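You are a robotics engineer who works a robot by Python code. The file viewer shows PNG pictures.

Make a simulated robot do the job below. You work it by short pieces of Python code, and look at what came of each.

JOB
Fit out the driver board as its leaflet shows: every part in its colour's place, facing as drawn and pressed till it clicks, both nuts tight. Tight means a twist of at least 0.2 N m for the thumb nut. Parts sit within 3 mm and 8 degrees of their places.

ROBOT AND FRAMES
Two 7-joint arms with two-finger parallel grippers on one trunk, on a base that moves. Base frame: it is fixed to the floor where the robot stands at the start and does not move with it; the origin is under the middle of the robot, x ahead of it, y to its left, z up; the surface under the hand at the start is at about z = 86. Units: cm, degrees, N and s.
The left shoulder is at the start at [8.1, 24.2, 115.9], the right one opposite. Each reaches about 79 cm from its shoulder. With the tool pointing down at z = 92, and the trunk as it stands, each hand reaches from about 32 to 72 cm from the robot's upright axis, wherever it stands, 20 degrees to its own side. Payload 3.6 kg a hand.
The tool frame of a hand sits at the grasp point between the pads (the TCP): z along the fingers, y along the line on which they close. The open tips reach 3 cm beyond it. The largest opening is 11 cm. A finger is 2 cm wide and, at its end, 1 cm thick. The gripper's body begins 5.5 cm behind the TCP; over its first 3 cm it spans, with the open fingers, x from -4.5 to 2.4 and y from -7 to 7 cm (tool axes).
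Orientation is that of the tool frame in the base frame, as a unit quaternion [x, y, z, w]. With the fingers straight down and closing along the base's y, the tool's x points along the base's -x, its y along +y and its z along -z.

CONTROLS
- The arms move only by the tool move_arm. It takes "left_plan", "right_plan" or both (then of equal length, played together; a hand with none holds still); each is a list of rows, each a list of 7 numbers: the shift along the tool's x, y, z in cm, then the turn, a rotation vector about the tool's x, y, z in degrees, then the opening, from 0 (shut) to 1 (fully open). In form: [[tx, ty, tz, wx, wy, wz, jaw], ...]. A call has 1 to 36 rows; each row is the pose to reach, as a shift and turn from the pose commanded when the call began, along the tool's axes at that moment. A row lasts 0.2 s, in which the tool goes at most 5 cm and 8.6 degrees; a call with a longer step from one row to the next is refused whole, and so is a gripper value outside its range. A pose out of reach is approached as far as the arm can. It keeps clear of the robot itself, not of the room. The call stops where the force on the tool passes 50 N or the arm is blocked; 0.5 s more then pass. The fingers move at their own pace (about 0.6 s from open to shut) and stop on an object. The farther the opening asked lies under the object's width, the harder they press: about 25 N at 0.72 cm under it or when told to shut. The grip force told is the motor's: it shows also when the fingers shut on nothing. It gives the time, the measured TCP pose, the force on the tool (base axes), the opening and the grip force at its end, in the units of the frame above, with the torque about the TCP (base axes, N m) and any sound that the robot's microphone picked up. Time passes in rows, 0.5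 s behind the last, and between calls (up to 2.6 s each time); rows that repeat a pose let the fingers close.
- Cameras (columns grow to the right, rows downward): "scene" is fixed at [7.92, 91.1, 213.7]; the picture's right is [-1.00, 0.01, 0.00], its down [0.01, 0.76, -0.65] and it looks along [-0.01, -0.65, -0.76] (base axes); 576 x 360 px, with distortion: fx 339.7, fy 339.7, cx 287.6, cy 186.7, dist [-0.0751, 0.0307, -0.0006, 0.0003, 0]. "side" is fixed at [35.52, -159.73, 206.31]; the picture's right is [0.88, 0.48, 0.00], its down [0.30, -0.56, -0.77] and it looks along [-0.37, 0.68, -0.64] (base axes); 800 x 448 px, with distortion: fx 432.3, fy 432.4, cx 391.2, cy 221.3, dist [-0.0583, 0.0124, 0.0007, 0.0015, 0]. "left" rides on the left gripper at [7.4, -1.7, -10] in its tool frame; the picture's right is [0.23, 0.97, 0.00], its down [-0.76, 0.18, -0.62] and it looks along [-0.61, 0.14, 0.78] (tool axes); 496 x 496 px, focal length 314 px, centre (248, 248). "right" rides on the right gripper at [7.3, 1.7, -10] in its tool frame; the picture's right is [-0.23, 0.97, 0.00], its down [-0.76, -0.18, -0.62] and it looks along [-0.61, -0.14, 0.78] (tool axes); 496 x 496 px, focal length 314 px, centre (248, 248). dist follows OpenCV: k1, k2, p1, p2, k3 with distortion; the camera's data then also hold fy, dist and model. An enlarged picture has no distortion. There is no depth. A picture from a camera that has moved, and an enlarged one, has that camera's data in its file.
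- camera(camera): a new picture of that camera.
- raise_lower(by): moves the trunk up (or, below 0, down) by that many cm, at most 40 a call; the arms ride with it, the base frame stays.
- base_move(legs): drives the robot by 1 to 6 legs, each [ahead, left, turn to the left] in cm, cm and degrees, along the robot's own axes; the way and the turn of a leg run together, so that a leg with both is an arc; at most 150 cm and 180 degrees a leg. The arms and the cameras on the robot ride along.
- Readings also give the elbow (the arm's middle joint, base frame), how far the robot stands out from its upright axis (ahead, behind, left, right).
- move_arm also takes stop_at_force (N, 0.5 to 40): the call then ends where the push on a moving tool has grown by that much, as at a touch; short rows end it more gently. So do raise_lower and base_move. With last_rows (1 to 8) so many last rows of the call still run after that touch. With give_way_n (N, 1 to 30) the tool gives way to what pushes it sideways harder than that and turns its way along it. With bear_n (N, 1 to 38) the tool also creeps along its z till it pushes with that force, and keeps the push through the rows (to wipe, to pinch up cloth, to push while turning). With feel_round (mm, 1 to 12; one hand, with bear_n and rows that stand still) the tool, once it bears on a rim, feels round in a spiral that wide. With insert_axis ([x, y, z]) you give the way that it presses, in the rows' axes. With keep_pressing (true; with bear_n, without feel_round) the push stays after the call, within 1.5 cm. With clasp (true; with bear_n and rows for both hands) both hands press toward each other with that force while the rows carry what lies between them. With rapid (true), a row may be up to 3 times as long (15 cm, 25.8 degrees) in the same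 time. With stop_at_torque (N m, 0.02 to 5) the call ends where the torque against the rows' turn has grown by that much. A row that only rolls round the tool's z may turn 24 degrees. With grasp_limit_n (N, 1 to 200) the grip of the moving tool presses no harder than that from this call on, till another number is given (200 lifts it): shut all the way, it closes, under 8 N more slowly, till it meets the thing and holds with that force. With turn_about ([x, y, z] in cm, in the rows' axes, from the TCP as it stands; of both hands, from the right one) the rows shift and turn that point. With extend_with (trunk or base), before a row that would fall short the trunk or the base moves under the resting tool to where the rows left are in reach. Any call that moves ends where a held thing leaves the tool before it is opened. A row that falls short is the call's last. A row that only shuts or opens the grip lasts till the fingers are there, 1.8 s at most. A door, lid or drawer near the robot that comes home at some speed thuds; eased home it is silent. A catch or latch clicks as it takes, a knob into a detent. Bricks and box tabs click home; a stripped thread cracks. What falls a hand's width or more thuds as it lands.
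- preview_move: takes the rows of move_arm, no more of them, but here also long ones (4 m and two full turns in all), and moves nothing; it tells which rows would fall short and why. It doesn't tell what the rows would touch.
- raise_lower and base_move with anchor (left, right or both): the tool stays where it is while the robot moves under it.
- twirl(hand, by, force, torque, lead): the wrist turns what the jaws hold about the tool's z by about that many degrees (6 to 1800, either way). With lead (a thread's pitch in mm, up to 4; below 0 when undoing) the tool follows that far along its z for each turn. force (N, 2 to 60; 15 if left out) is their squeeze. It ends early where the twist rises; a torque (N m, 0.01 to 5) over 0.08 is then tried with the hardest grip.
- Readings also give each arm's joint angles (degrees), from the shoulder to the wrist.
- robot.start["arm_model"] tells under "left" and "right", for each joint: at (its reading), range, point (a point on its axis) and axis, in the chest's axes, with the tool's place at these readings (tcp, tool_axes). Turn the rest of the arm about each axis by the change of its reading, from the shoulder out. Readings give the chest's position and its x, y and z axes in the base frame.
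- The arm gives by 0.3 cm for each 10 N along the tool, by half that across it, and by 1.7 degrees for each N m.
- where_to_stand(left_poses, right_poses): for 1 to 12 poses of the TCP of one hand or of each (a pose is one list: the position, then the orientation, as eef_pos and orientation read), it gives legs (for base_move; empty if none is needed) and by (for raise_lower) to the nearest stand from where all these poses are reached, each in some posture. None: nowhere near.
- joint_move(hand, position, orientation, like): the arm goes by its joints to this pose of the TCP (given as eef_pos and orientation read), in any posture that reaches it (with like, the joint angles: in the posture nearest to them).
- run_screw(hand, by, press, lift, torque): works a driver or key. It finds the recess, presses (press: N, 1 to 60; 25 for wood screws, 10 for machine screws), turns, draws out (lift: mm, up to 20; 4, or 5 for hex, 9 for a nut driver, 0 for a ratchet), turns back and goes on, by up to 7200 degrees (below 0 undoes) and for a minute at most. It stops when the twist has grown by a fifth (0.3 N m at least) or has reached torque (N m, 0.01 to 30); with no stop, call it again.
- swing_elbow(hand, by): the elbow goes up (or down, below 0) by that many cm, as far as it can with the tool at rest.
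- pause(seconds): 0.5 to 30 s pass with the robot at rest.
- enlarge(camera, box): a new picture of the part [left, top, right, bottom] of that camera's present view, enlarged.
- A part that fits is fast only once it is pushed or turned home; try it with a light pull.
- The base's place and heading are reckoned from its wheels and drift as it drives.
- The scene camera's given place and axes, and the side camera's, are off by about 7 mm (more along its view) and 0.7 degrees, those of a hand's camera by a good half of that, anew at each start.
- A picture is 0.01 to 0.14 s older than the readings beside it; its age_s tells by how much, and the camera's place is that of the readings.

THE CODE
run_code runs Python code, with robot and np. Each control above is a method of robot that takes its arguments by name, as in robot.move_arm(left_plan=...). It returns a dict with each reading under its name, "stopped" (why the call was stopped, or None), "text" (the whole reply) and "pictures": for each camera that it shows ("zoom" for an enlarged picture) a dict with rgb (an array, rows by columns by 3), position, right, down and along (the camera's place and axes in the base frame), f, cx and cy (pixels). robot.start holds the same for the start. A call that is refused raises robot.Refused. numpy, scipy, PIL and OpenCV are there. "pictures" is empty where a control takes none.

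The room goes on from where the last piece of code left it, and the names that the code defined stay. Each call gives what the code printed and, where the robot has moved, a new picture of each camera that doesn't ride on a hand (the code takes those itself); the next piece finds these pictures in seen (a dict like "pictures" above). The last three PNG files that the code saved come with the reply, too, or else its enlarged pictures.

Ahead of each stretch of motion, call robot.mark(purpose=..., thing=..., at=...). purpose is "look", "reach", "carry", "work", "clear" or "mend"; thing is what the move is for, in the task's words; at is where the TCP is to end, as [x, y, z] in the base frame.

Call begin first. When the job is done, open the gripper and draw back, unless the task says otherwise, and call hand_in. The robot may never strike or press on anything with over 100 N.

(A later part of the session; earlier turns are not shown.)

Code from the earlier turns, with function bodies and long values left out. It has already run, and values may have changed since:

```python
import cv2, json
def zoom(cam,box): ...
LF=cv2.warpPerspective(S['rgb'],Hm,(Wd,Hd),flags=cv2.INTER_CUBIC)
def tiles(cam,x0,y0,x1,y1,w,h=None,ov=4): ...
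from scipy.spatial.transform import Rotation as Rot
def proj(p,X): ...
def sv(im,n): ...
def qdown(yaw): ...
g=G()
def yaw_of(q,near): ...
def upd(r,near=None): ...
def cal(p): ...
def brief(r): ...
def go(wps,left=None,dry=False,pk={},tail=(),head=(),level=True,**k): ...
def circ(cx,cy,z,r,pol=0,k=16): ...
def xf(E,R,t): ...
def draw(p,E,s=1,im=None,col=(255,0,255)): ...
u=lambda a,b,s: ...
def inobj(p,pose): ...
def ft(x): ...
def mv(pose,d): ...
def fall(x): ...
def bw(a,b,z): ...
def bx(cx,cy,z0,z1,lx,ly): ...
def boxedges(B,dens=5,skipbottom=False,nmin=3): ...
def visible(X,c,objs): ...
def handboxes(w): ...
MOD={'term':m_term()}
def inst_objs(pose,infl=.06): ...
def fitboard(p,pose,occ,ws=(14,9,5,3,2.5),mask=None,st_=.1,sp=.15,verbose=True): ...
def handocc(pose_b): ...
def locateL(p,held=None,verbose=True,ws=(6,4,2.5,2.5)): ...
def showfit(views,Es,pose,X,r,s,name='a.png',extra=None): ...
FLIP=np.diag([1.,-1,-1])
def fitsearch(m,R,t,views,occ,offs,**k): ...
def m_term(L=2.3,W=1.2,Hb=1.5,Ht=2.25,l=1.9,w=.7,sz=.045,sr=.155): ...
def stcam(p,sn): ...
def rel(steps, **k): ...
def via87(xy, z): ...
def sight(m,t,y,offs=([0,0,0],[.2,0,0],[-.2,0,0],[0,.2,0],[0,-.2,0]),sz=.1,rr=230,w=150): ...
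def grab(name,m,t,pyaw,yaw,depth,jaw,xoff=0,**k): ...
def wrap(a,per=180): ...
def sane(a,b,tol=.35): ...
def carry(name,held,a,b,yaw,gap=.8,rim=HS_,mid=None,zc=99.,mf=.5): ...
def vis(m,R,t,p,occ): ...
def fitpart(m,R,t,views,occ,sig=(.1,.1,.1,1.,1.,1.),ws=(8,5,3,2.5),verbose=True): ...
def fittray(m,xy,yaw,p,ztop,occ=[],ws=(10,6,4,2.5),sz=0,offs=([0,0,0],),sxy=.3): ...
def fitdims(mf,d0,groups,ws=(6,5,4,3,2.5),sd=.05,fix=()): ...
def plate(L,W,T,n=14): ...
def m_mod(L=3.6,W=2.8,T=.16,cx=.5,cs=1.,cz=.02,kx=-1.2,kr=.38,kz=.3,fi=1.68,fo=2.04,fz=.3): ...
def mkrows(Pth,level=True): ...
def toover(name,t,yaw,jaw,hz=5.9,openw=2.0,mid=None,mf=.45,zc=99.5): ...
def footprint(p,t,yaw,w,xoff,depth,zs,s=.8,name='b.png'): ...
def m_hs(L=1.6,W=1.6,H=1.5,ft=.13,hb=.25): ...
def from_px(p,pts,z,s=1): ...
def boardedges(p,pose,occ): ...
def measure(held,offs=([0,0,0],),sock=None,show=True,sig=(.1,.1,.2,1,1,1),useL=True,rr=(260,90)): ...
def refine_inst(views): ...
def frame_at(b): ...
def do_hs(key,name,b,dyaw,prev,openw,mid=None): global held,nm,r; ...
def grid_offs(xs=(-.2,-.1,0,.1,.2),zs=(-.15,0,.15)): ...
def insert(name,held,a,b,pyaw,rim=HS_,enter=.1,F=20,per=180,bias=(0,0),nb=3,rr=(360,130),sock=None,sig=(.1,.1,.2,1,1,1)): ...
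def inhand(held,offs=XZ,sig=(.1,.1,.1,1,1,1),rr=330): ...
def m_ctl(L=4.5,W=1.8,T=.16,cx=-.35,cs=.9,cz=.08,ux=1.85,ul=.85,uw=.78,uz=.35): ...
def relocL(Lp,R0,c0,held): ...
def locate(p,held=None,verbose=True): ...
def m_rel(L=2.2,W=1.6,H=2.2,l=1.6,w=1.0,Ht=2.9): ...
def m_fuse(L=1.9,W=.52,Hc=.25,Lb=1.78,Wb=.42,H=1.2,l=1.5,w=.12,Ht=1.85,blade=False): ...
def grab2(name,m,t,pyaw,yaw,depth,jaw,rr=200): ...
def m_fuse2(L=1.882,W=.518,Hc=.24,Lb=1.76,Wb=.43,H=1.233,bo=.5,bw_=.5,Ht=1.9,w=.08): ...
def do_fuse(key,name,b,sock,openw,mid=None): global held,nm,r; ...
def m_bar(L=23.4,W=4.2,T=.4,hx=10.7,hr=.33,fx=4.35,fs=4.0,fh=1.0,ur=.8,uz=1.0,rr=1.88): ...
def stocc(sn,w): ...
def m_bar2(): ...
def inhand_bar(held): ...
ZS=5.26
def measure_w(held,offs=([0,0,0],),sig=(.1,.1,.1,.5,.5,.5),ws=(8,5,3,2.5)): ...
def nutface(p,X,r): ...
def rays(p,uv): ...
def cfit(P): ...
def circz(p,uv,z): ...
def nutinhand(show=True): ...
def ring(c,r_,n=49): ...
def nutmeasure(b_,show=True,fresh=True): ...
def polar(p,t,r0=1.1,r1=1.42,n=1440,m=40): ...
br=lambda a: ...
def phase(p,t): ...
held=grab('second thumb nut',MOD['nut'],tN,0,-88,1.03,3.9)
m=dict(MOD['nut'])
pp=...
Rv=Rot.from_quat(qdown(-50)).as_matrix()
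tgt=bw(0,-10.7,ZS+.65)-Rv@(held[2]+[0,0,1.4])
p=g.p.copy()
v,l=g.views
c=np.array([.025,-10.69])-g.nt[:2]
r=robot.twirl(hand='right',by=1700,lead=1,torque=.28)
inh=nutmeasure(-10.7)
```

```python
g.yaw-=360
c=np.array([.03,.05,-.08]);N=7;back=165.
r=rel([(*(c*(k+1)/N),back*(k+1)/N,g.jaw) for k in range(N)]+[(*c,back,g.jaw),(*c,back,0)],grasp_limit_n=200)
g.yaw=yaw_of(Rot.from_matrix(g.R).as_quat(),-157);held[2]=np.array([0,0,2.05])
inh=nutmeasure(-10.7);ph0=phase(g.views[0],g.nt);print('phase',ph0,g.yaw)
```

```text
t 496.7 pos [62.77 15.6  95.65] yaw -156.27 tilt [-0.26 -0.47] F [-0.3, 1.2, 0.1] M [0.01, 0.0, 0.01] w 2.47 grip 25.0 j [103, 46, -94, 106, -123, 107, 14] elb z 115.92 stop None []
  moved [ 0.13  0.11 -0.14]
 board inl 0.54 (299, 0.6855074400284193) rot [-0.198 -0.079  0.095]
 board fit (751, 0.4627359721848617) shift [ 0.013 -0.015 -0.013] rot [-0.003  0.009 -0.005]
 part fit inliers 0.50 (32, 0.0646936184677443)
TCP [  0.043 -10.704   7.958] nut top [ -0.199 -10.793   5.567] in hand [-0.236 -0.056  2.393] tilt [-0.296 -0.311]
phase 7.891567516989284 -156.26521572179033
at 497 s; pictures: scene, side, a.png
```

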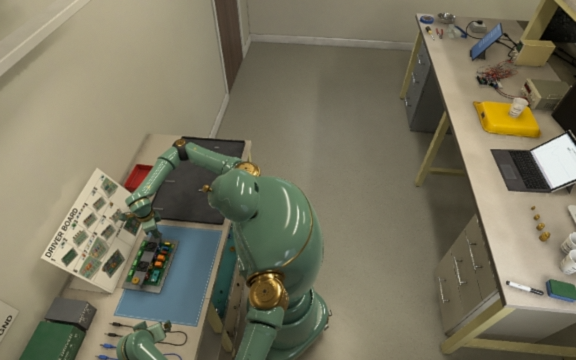

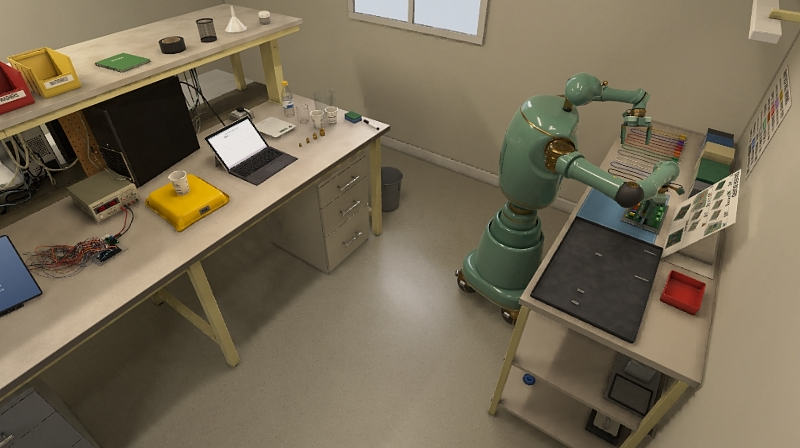

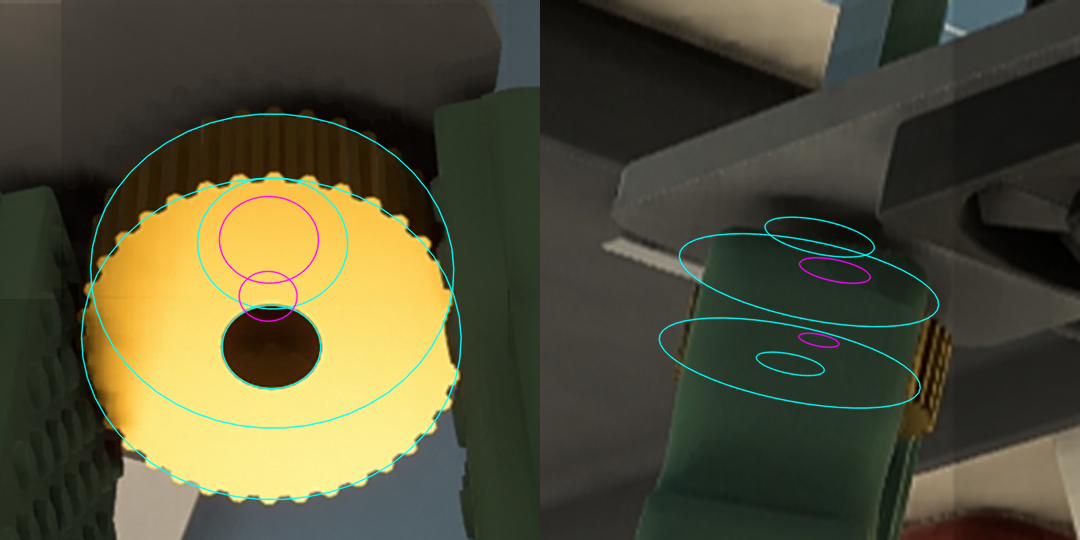

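```python
def onaxis(b_):
    v=g.views[0];o=v['position'];d=g.nt-o;s=((np.array([0,b_])-o[:2])@d[:2])/(d[:2]@d[:2]);return o+s*d
t_=onaxis(-10.71);ph0=phase(g.views[0],t_);y0=g.yaw;print(t_,ph0)
r=rel([(0,0,0,-a_,0) for a_ in np.arange(1,37)*3.5],stop_at_torque=.28)
inh=nutmeasure(-10.7);t_=onaxis(-10.71);print(t_,'phase',ph0,phase(g.views[0],t_),'hand turned',g.yaw-y0)
```

```text
[  0.005 -10.727   5.9  ] 7.872092678229392
t 505.9 pos [62.78 15.58 95.71] yaw -280.27 tilt [-0.12 -0.42] F [1.4, -1.5, -0.5] M [0.0, 0.02, -0.1] w 2.44 grip 25.0 j [89, 45, -76, 106, -138, 122, 129] elb z 111.07 stop stopped in row 36 (right hand): the torque grew by the amount asked; the commanded pose is now the measured one ['stopped in row 36 (right hand): the torque grew by the amount asked; the commanded pose is now the measured one']
  moved [ 0.01 -0.02  0.06]
 board inl 0.65 (222, 0.5588037042849456) rot [-0.016 -0.013  0.145]
 board fit (747, 0.4701371035368648) shift [-0.028  0.008  0.016] rot [-0.003 -0.024  0.002]
 part fit inliers 0.98 (64, 0.5117398648116159)
TCP [ -0.003 -10.667   7.918] nut top [ -0.005 -10.703   5.885] in hand [ 0.021 -0.002  2.033] tilt [-0.078 -0.421]
[ -0.007 -10.708   5.893] phase 7.872092678229392 9.989180079742127 hand turned -124.00291708718314
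at 506 s; pictures: scene, side, a.png
```

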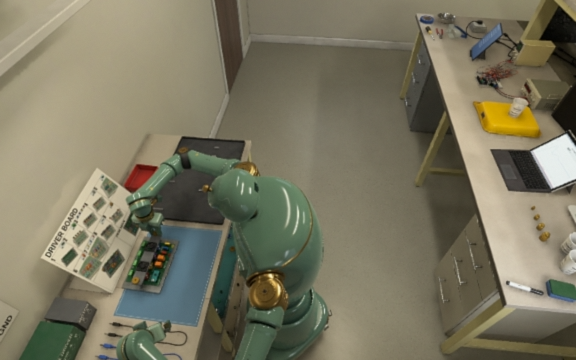

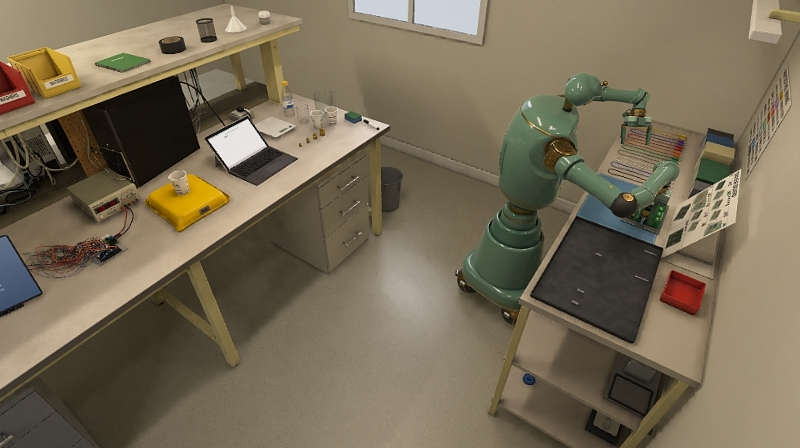

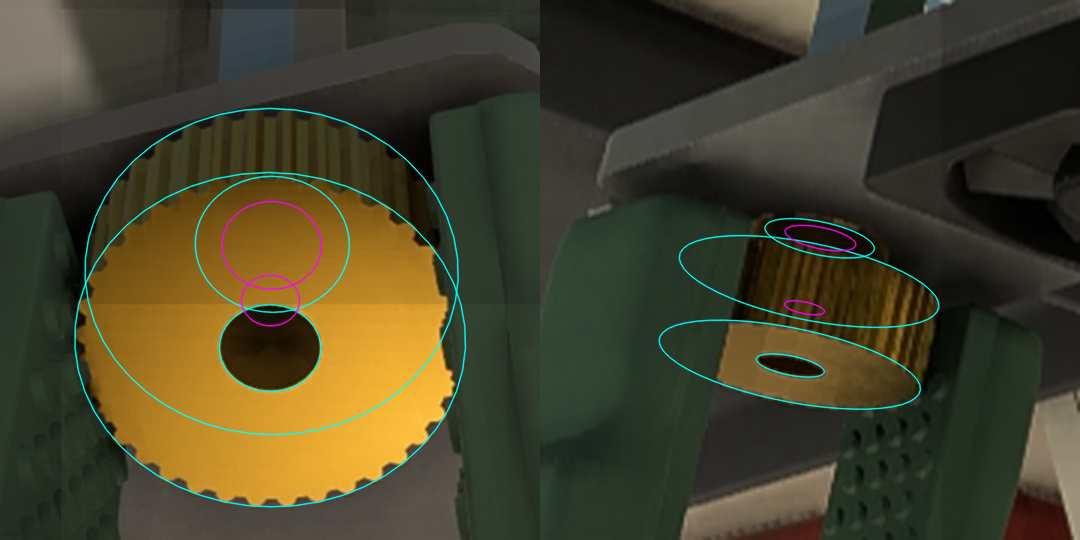

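```python
def hyaw(): return np.degrees(np.arctan2(-g.Tb[0][1,0],-g.Tb[0][0,0]))
ph0=phase(g.views[0],t_);h0=hyaw();y0=g.yaw;print('M before',r['right_moment'])
r=rel([(0,0,0,-a_,0) for a_ in np.arange(1,11)*2.5],stop_at_torque=.45)
inh=nutmeasure(-10.7);t_=onaxis(-10.71);print(t_,'phase',ph0,phase(g.views[0],t_),'hand turned',g.yaw-y0,hyaw()-h0)
```

```text
M before [0.0, 0.02, -0.1]
t 509.0 pos [62.75 15.56 95.62] yaw -304.81 tilt [ 0.11 -0.37] F [2.4, -0.1, 2.5] M [0.02, -0.03, 0.12] w 2.46 grip 25.1 j [86, 45, -72, 106, -142, 126, 152] elb z 109.95 stop None []
  moved [-0.03 -0.03 -0.09]
 board inl 0.76 (320, 0.45629993628584503) rot [-0.012  0.046 -1.002]
 board fit (752, 0.45412007617484884) shift [ 0.008 -0.002 -0.012] rot [-0.002  0.027  0.001]
 part fit inliers 0.96 (46, 0.3380796345782945)
TCP [ -0.021 -10.699   7.929] nut top [ -0.007 -10.71    5.89 ] in hand [-0.004 -0.005  2.039] tilt [ 0.211 -0.329]
[ -0.004 -10.706   5.883] phase 9.989180079742127 6.764468880194629 hand turned -24.53883639099388 -23.391973881621453
at 509 s; pictures: scene, side, a.png
```

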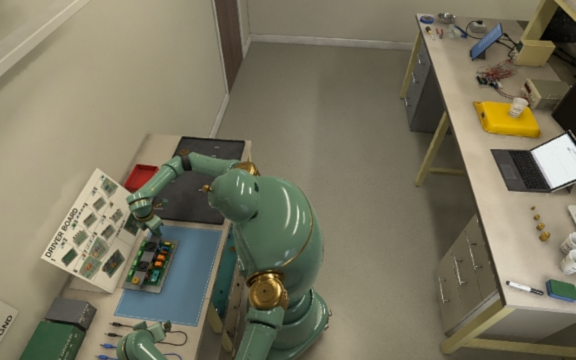

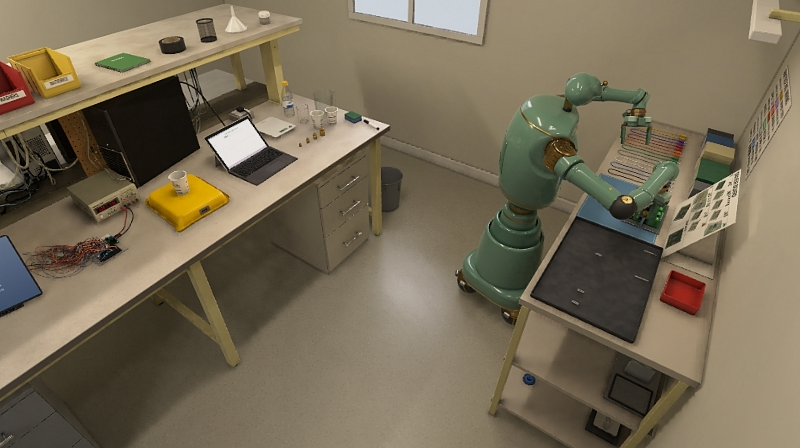

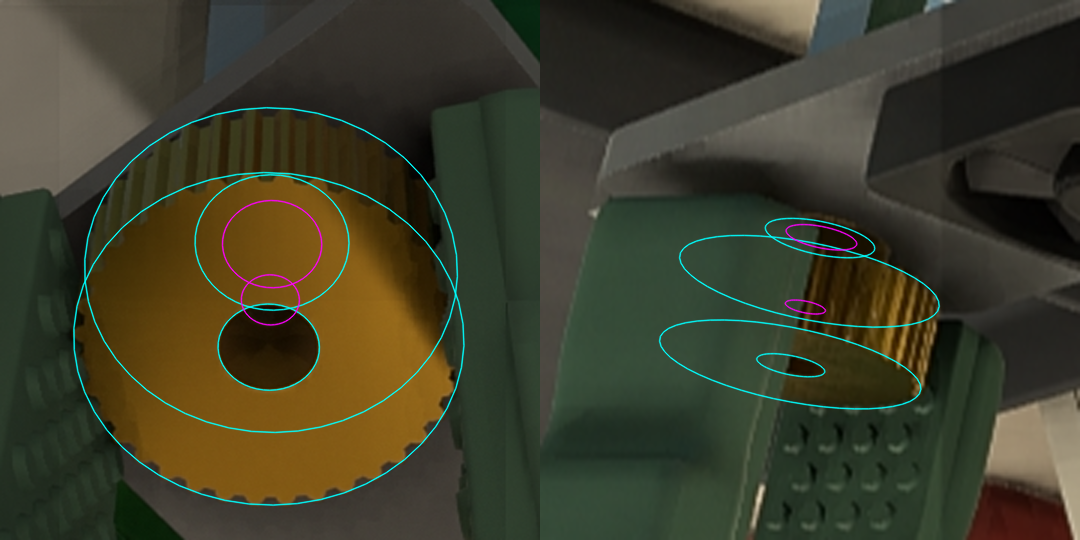

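```python
ph0=phase(g.views[0],t_);h0=hyaw();y0=g.yaw
r=rel([(0,0,0,-a_,0) for a_ in np.arange(1,13)/3.])
print(r['right_moment'],[robot.camera(camera='right').get('right_moment') for i in range(4)])
inh=nutmeasure(-10.7);t_=onaxis(-10.71);print(t_,'phase',ph0,phase(g.views[0],t_),'hand turned',g.yaw-y0,hyaw()-h0)
```

```text
t 511.5 pos [62.75 15.68 95.65] yaw -308.50 tilt [-0.28 -0.51] F [1.4, -1.1, -0.4] M [0.01, 0.01, 0.16] w 2.47 grip 25.5 j [86, 44, -71, 106, -143, 127, 154] elb z 109.91 stop None []
  moved [-0.02  0.12  0.03]
[0.01, 0.01, 0.16] [None, None, None, None]
 board inl 0.70 (358, 0.5369589234126911) rot [0.045 0.204 0.072]
 board fit (754, 0.4582762003913652) shift [ 0.017  0.009 -0.005] rot [-0.003  0.007 -0.001]
 part fit inliers 0.90 (42, 0.3051938643687876)
TCP [ -0.001 -10.662   7.915] nut top [ -0.014 -10.707   5.884] in hand [ 0.028 -0.002  2.031] tilt [-0.001 -0.557]
[ -0.009 -10.701   5.872] phase 6.764468880194629 6.750152840692038 hand turned -3.6970704036020265 -4.77290818578777
at 512 s; pictures: scene, side, a.png
```

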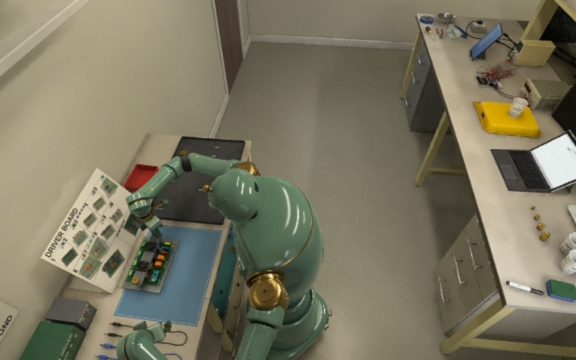

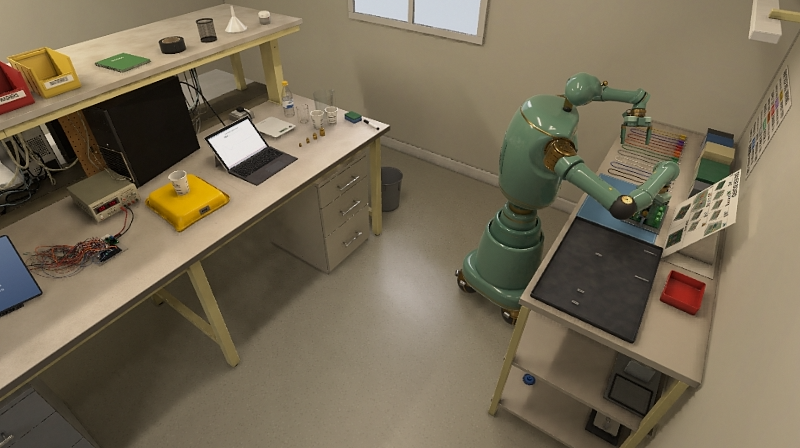

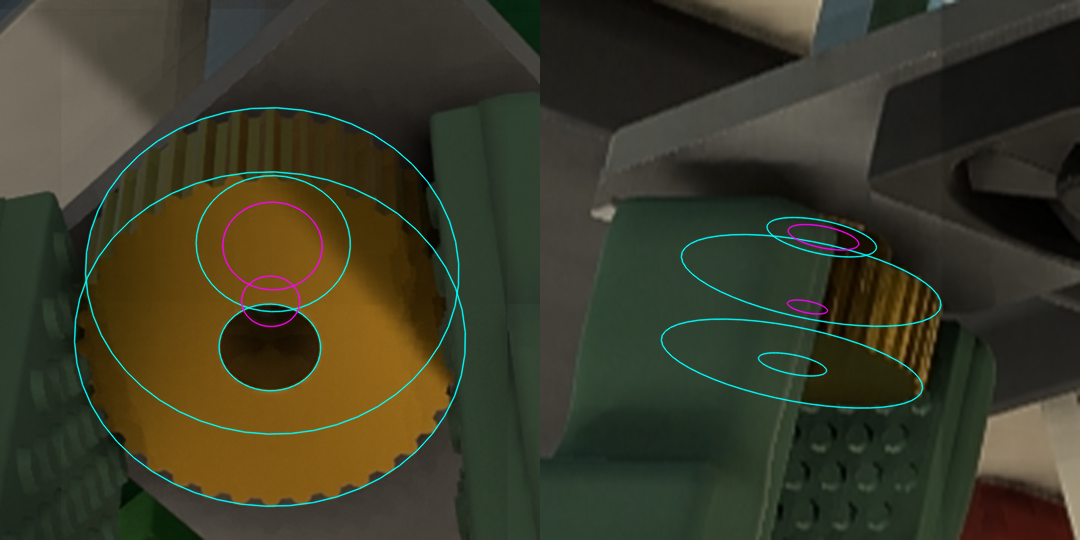

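```python
g.inst.append((MOD['nut'],np.eye(3),np.array([0,-10.7,5.89])))
tgt=np.array([56.,15.,113.])
robot.mark(purpose='clear',thing='second thumb nut',at=list(map(float,tgt)))
r=robot.move_arm(right_plan=[[0,0,0,0,0,0,4./11]]);g.jaw=4./11;upd(r);p=g.p.copy()
r=go([((p[0],p[1],101.5),g.yaw,g.jaw),(tgt,-290,1.)])
V=cal(tiles('right',60,20,440,330,100));sv(cv2.resize(V['rgb'],None,fx=.7,fy=.7,interpolation=cv2.INTER_AREA),'a.png');g.Vend=V
l=locateL(tiles('left',120,150,300,295,83));g.lend=l;sv(np.ascontiguousarray(l['rgb'][::-1,::-1]),'b.png')
u,v_=proj(seen['scene'],bw(0,0,2))
z=zoom('scene',[int(u)-45,int(v_)-40,int(u)+45,int(v_)+40]);sv(z['rgb'],'c.png')
```

```text
t 513.9 pos [ 55.93  14.83 112.97] yaw -289.93 tilt [0.29 0.03] F [-0.4, -0.3, 0.2] M [-0.02, 0.04, 0.01] w 10.94 grip 0.0 j [112, 46, -71, 113, -129, 145, 135] elb z 120.62 stop None []
 board fit (814, 0.43728790608663703) shift [ 0.017 -0.027  0.001] rot [ 0.018 -0.011 -0.015]
at 514 s; pictures: scene, side, a.png, b.png, c.png
```

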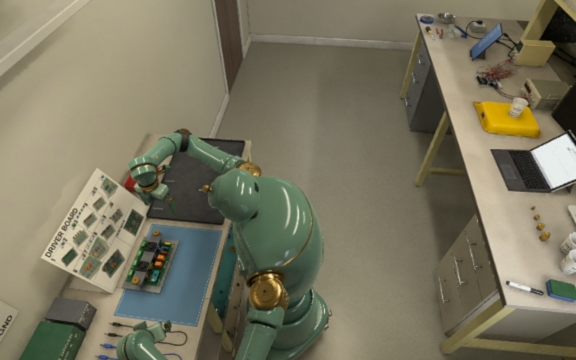

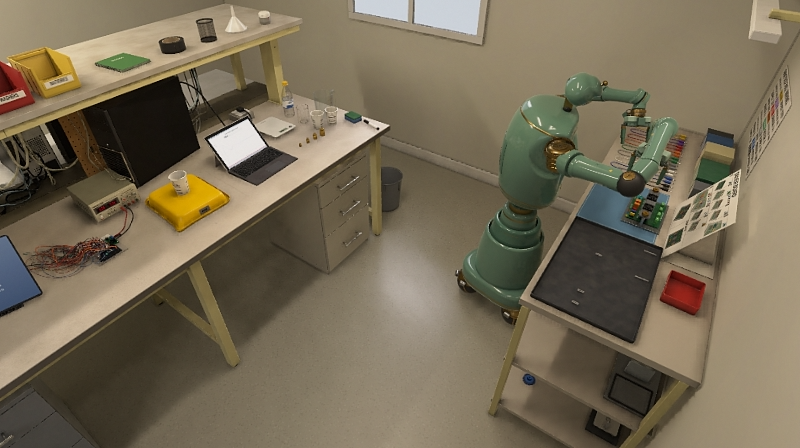

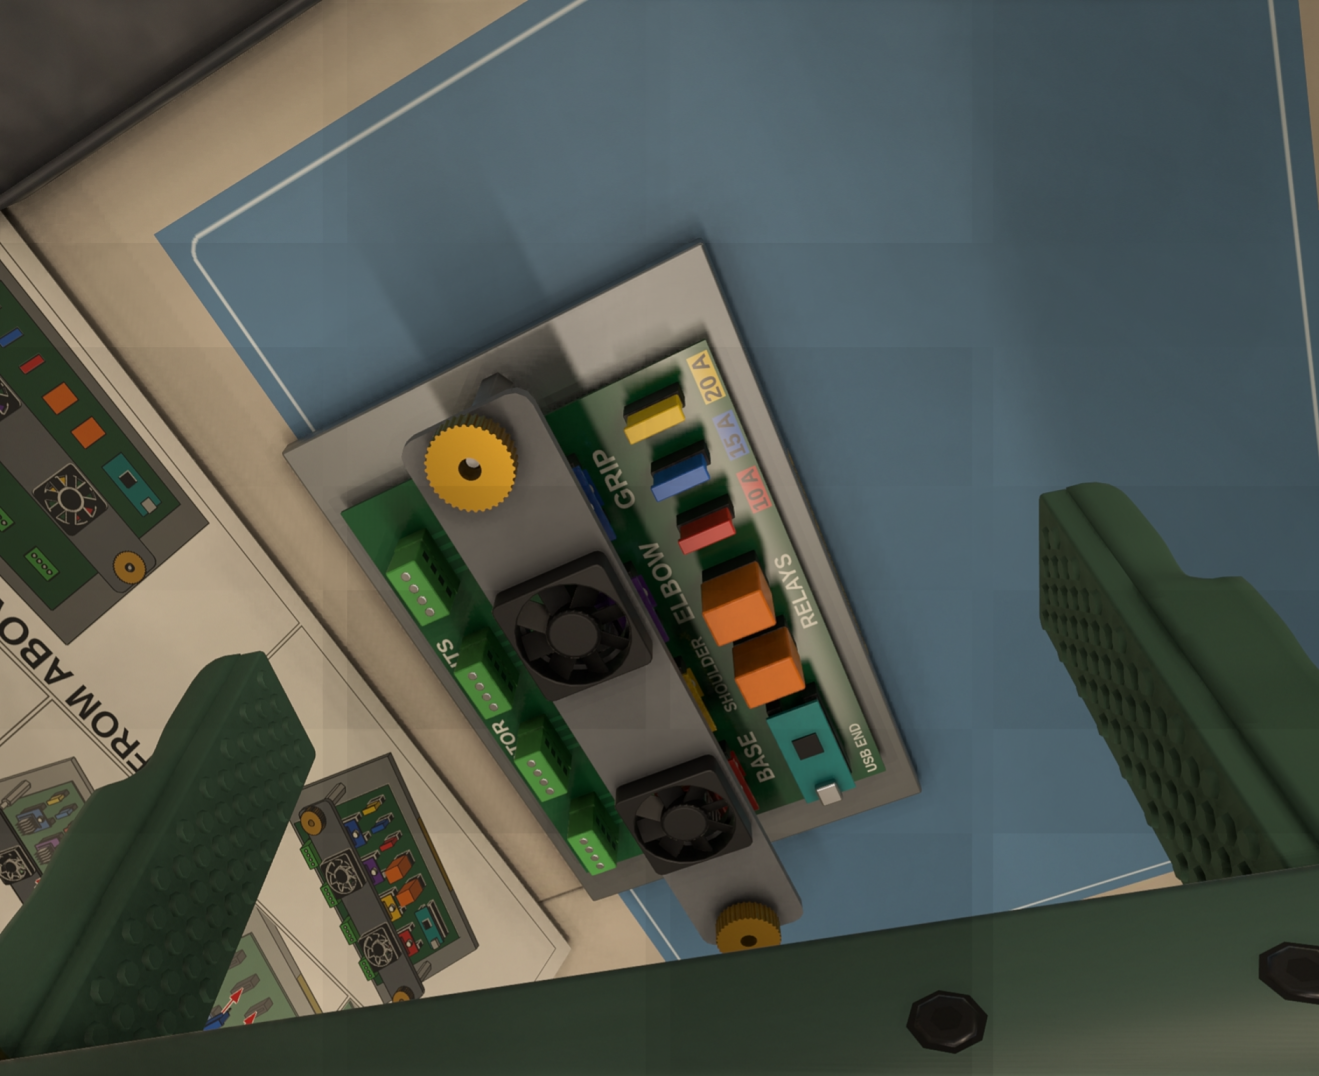

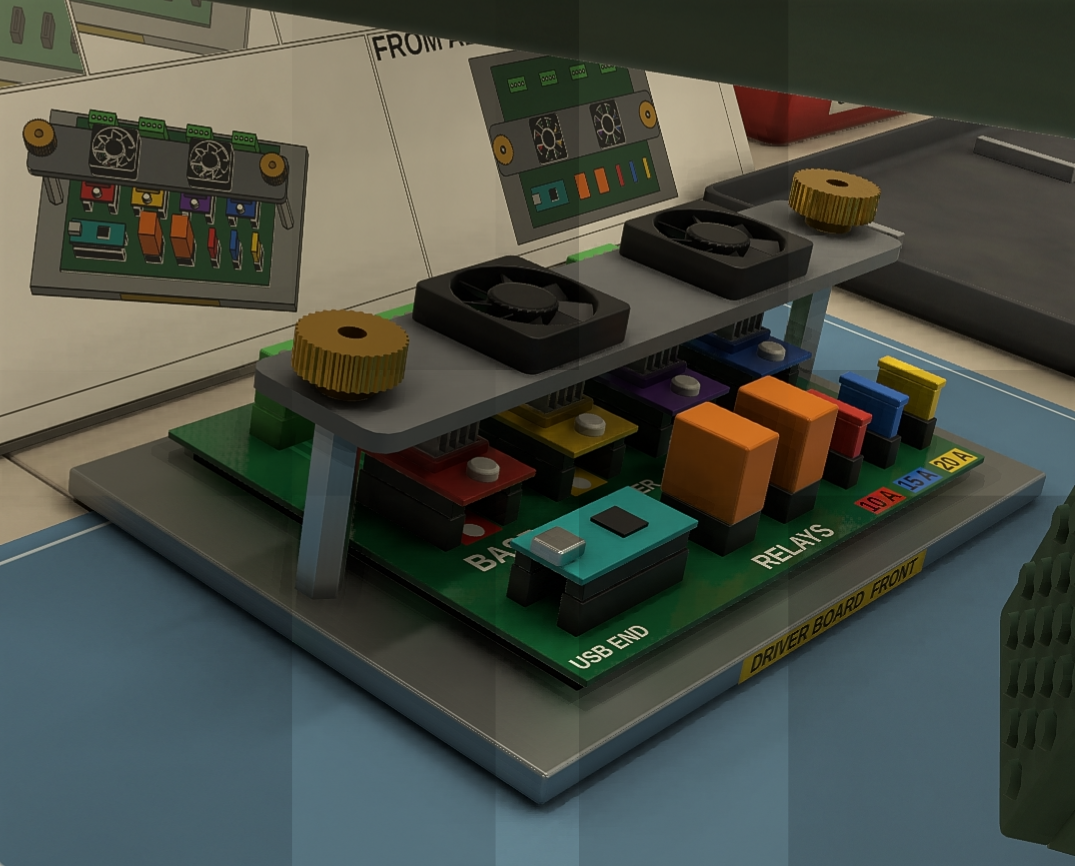

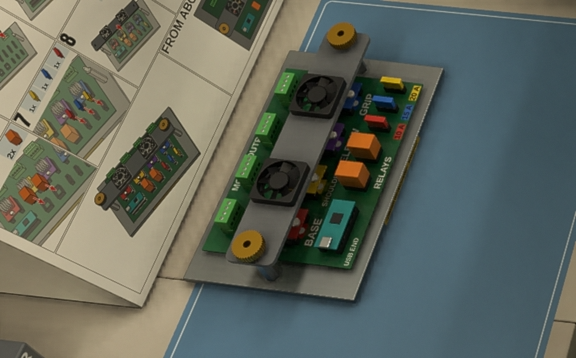

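```python
print(type(LF),getattr(LF,'shape',None))
im=LF if isinstance(LF,np.ndarray) else (LF['rgb'] if isinstance(LF,dict) else np.array(LF))
s=1500/max(im.shape[:2]);sv(cv2.resize(im,None,fx=s,fy=s,interpolation=cv2.INTER_AREA if s<1 else cv2.INTER_CUBIC),'a.png')
z=zoom('side',[615,185,685,240]);sv(z['rgb'],'b.png')
l=g.lend;im=None
for m_,R_,t_i in g.inst:
    E=xf(m_['E'][vis(m_,R_,t_i,l,[(R2,t2,m2['boxes'],0.) for m2,R2,t2 in g.inst if t2 is not t_i])],R_,t_i);im=draw(l,E,1,im)
    print(np.round(t_i,2),round(float(np.degrees(np.arctan2(R_[1,0],R_[0,0]))),1))
sv(np.ascontiguousarray(im[::-1,::-1]),'c.png')
```

```text
<class 'numpy.ndarray'> (1250, 1800, 3)
[ 5.1  -6.6   2.48] 90.0
[ 5.1  -2.2   2.48] 90.0
[5.1  2.2  2.48] 90.0
[5.1  6.6  2.48] 90.0
[ 0.   -6.6   1.59] 0.0
[ 0.   -2.2   1.59] 0.0
[0.   2.2  1.59] 0.0
[0.   6.6  1.59] 0.0
[ 0.5 -6.6  3.1] 0.0
[ 0.5 -2.2  3.1] 0.0
[0.5 2.2 3.1] 0.0
[0.5 6.6 3.1] 0.0
[-4.75  6.2   1.62] 90.0
[-4.7  -1.4   3.08] 0.0
[-4.7   1.5   3.08] 0.0
[-4.7 -8.4  2.1] 0.0
[-4.7 -6.3  2.1] 0.0
[-4.7 -4.2  2.1] 0.0
[0.   0.02 4.5 ] 90.0
[ 0.  10.7  5.9] 0.0
[  0.   -10.7    5.89] 0.0
at 514 s; pictures: a.png, b.png, c.png
```

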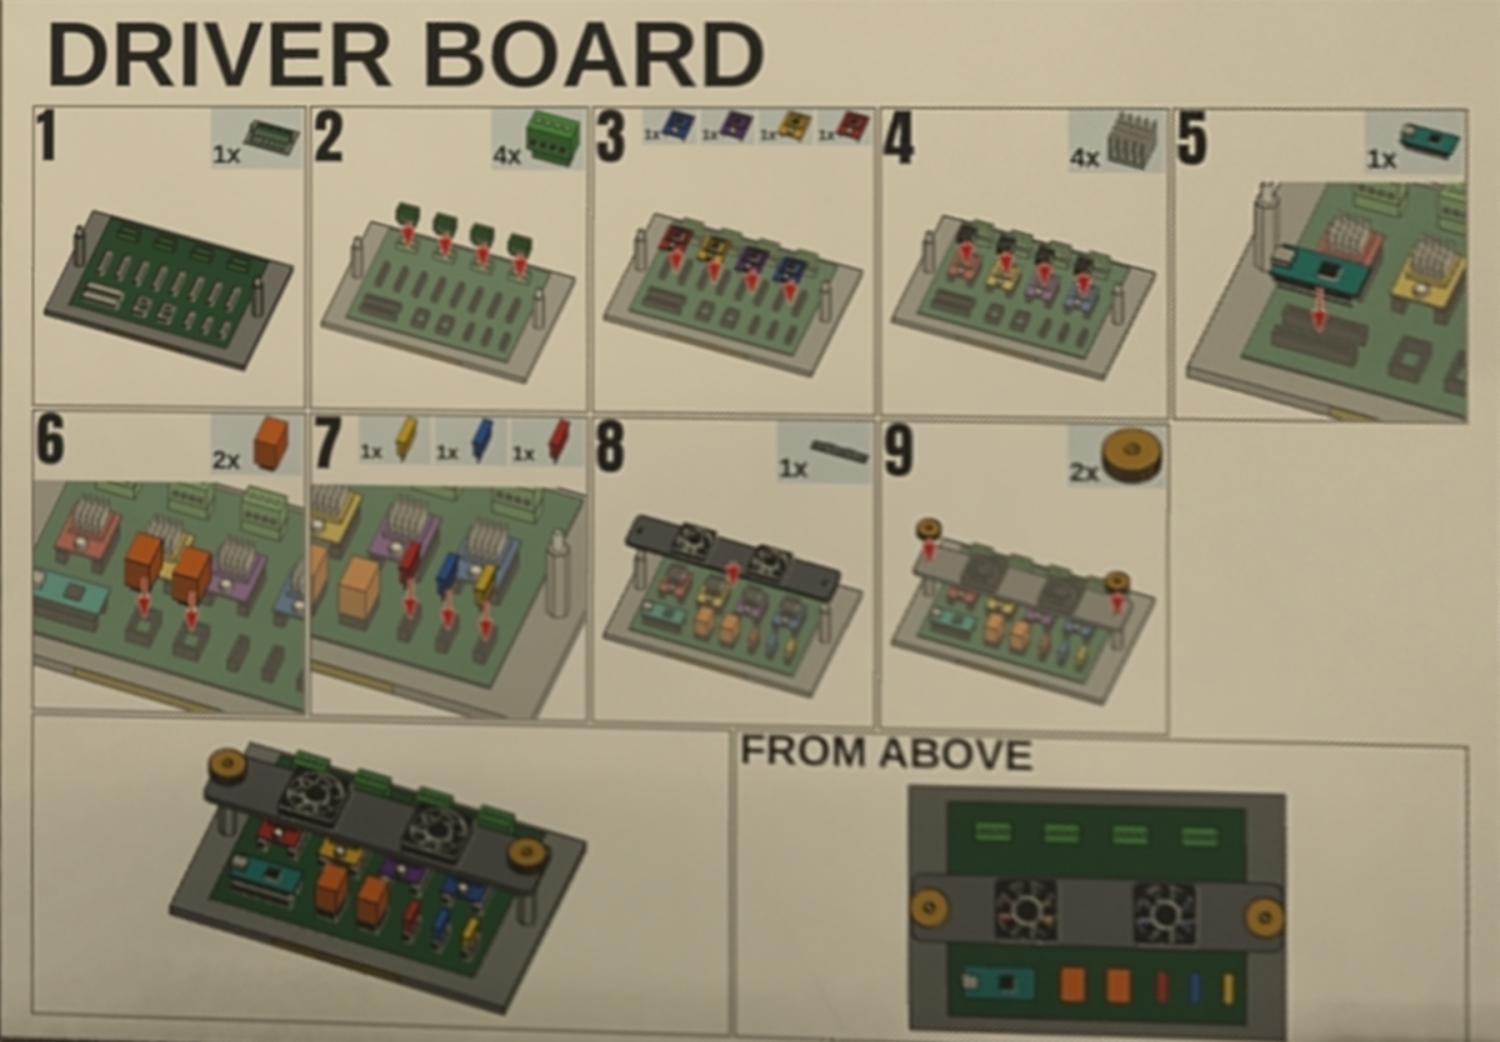

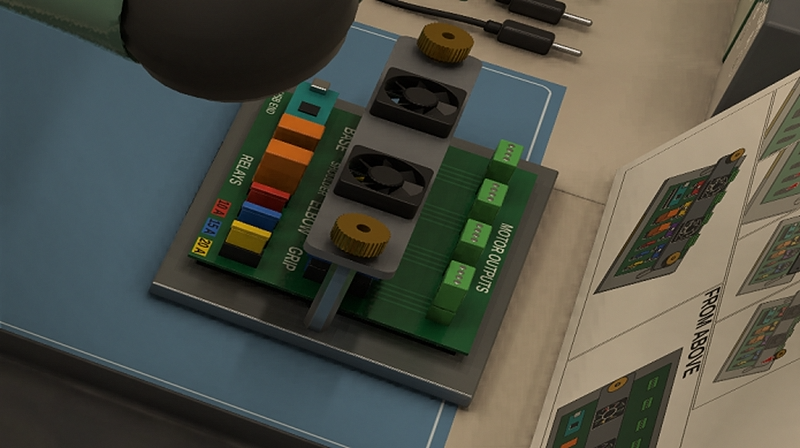

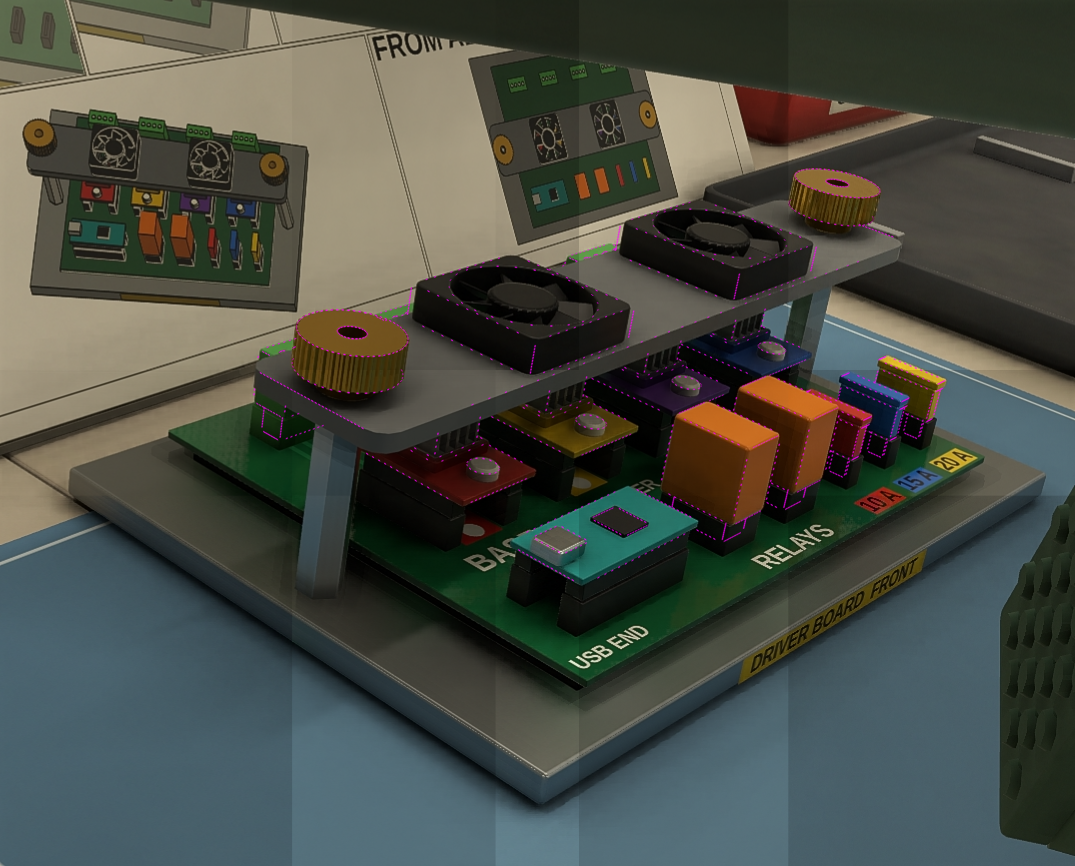

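Request:
hand_in()

```text
Handed in.
```

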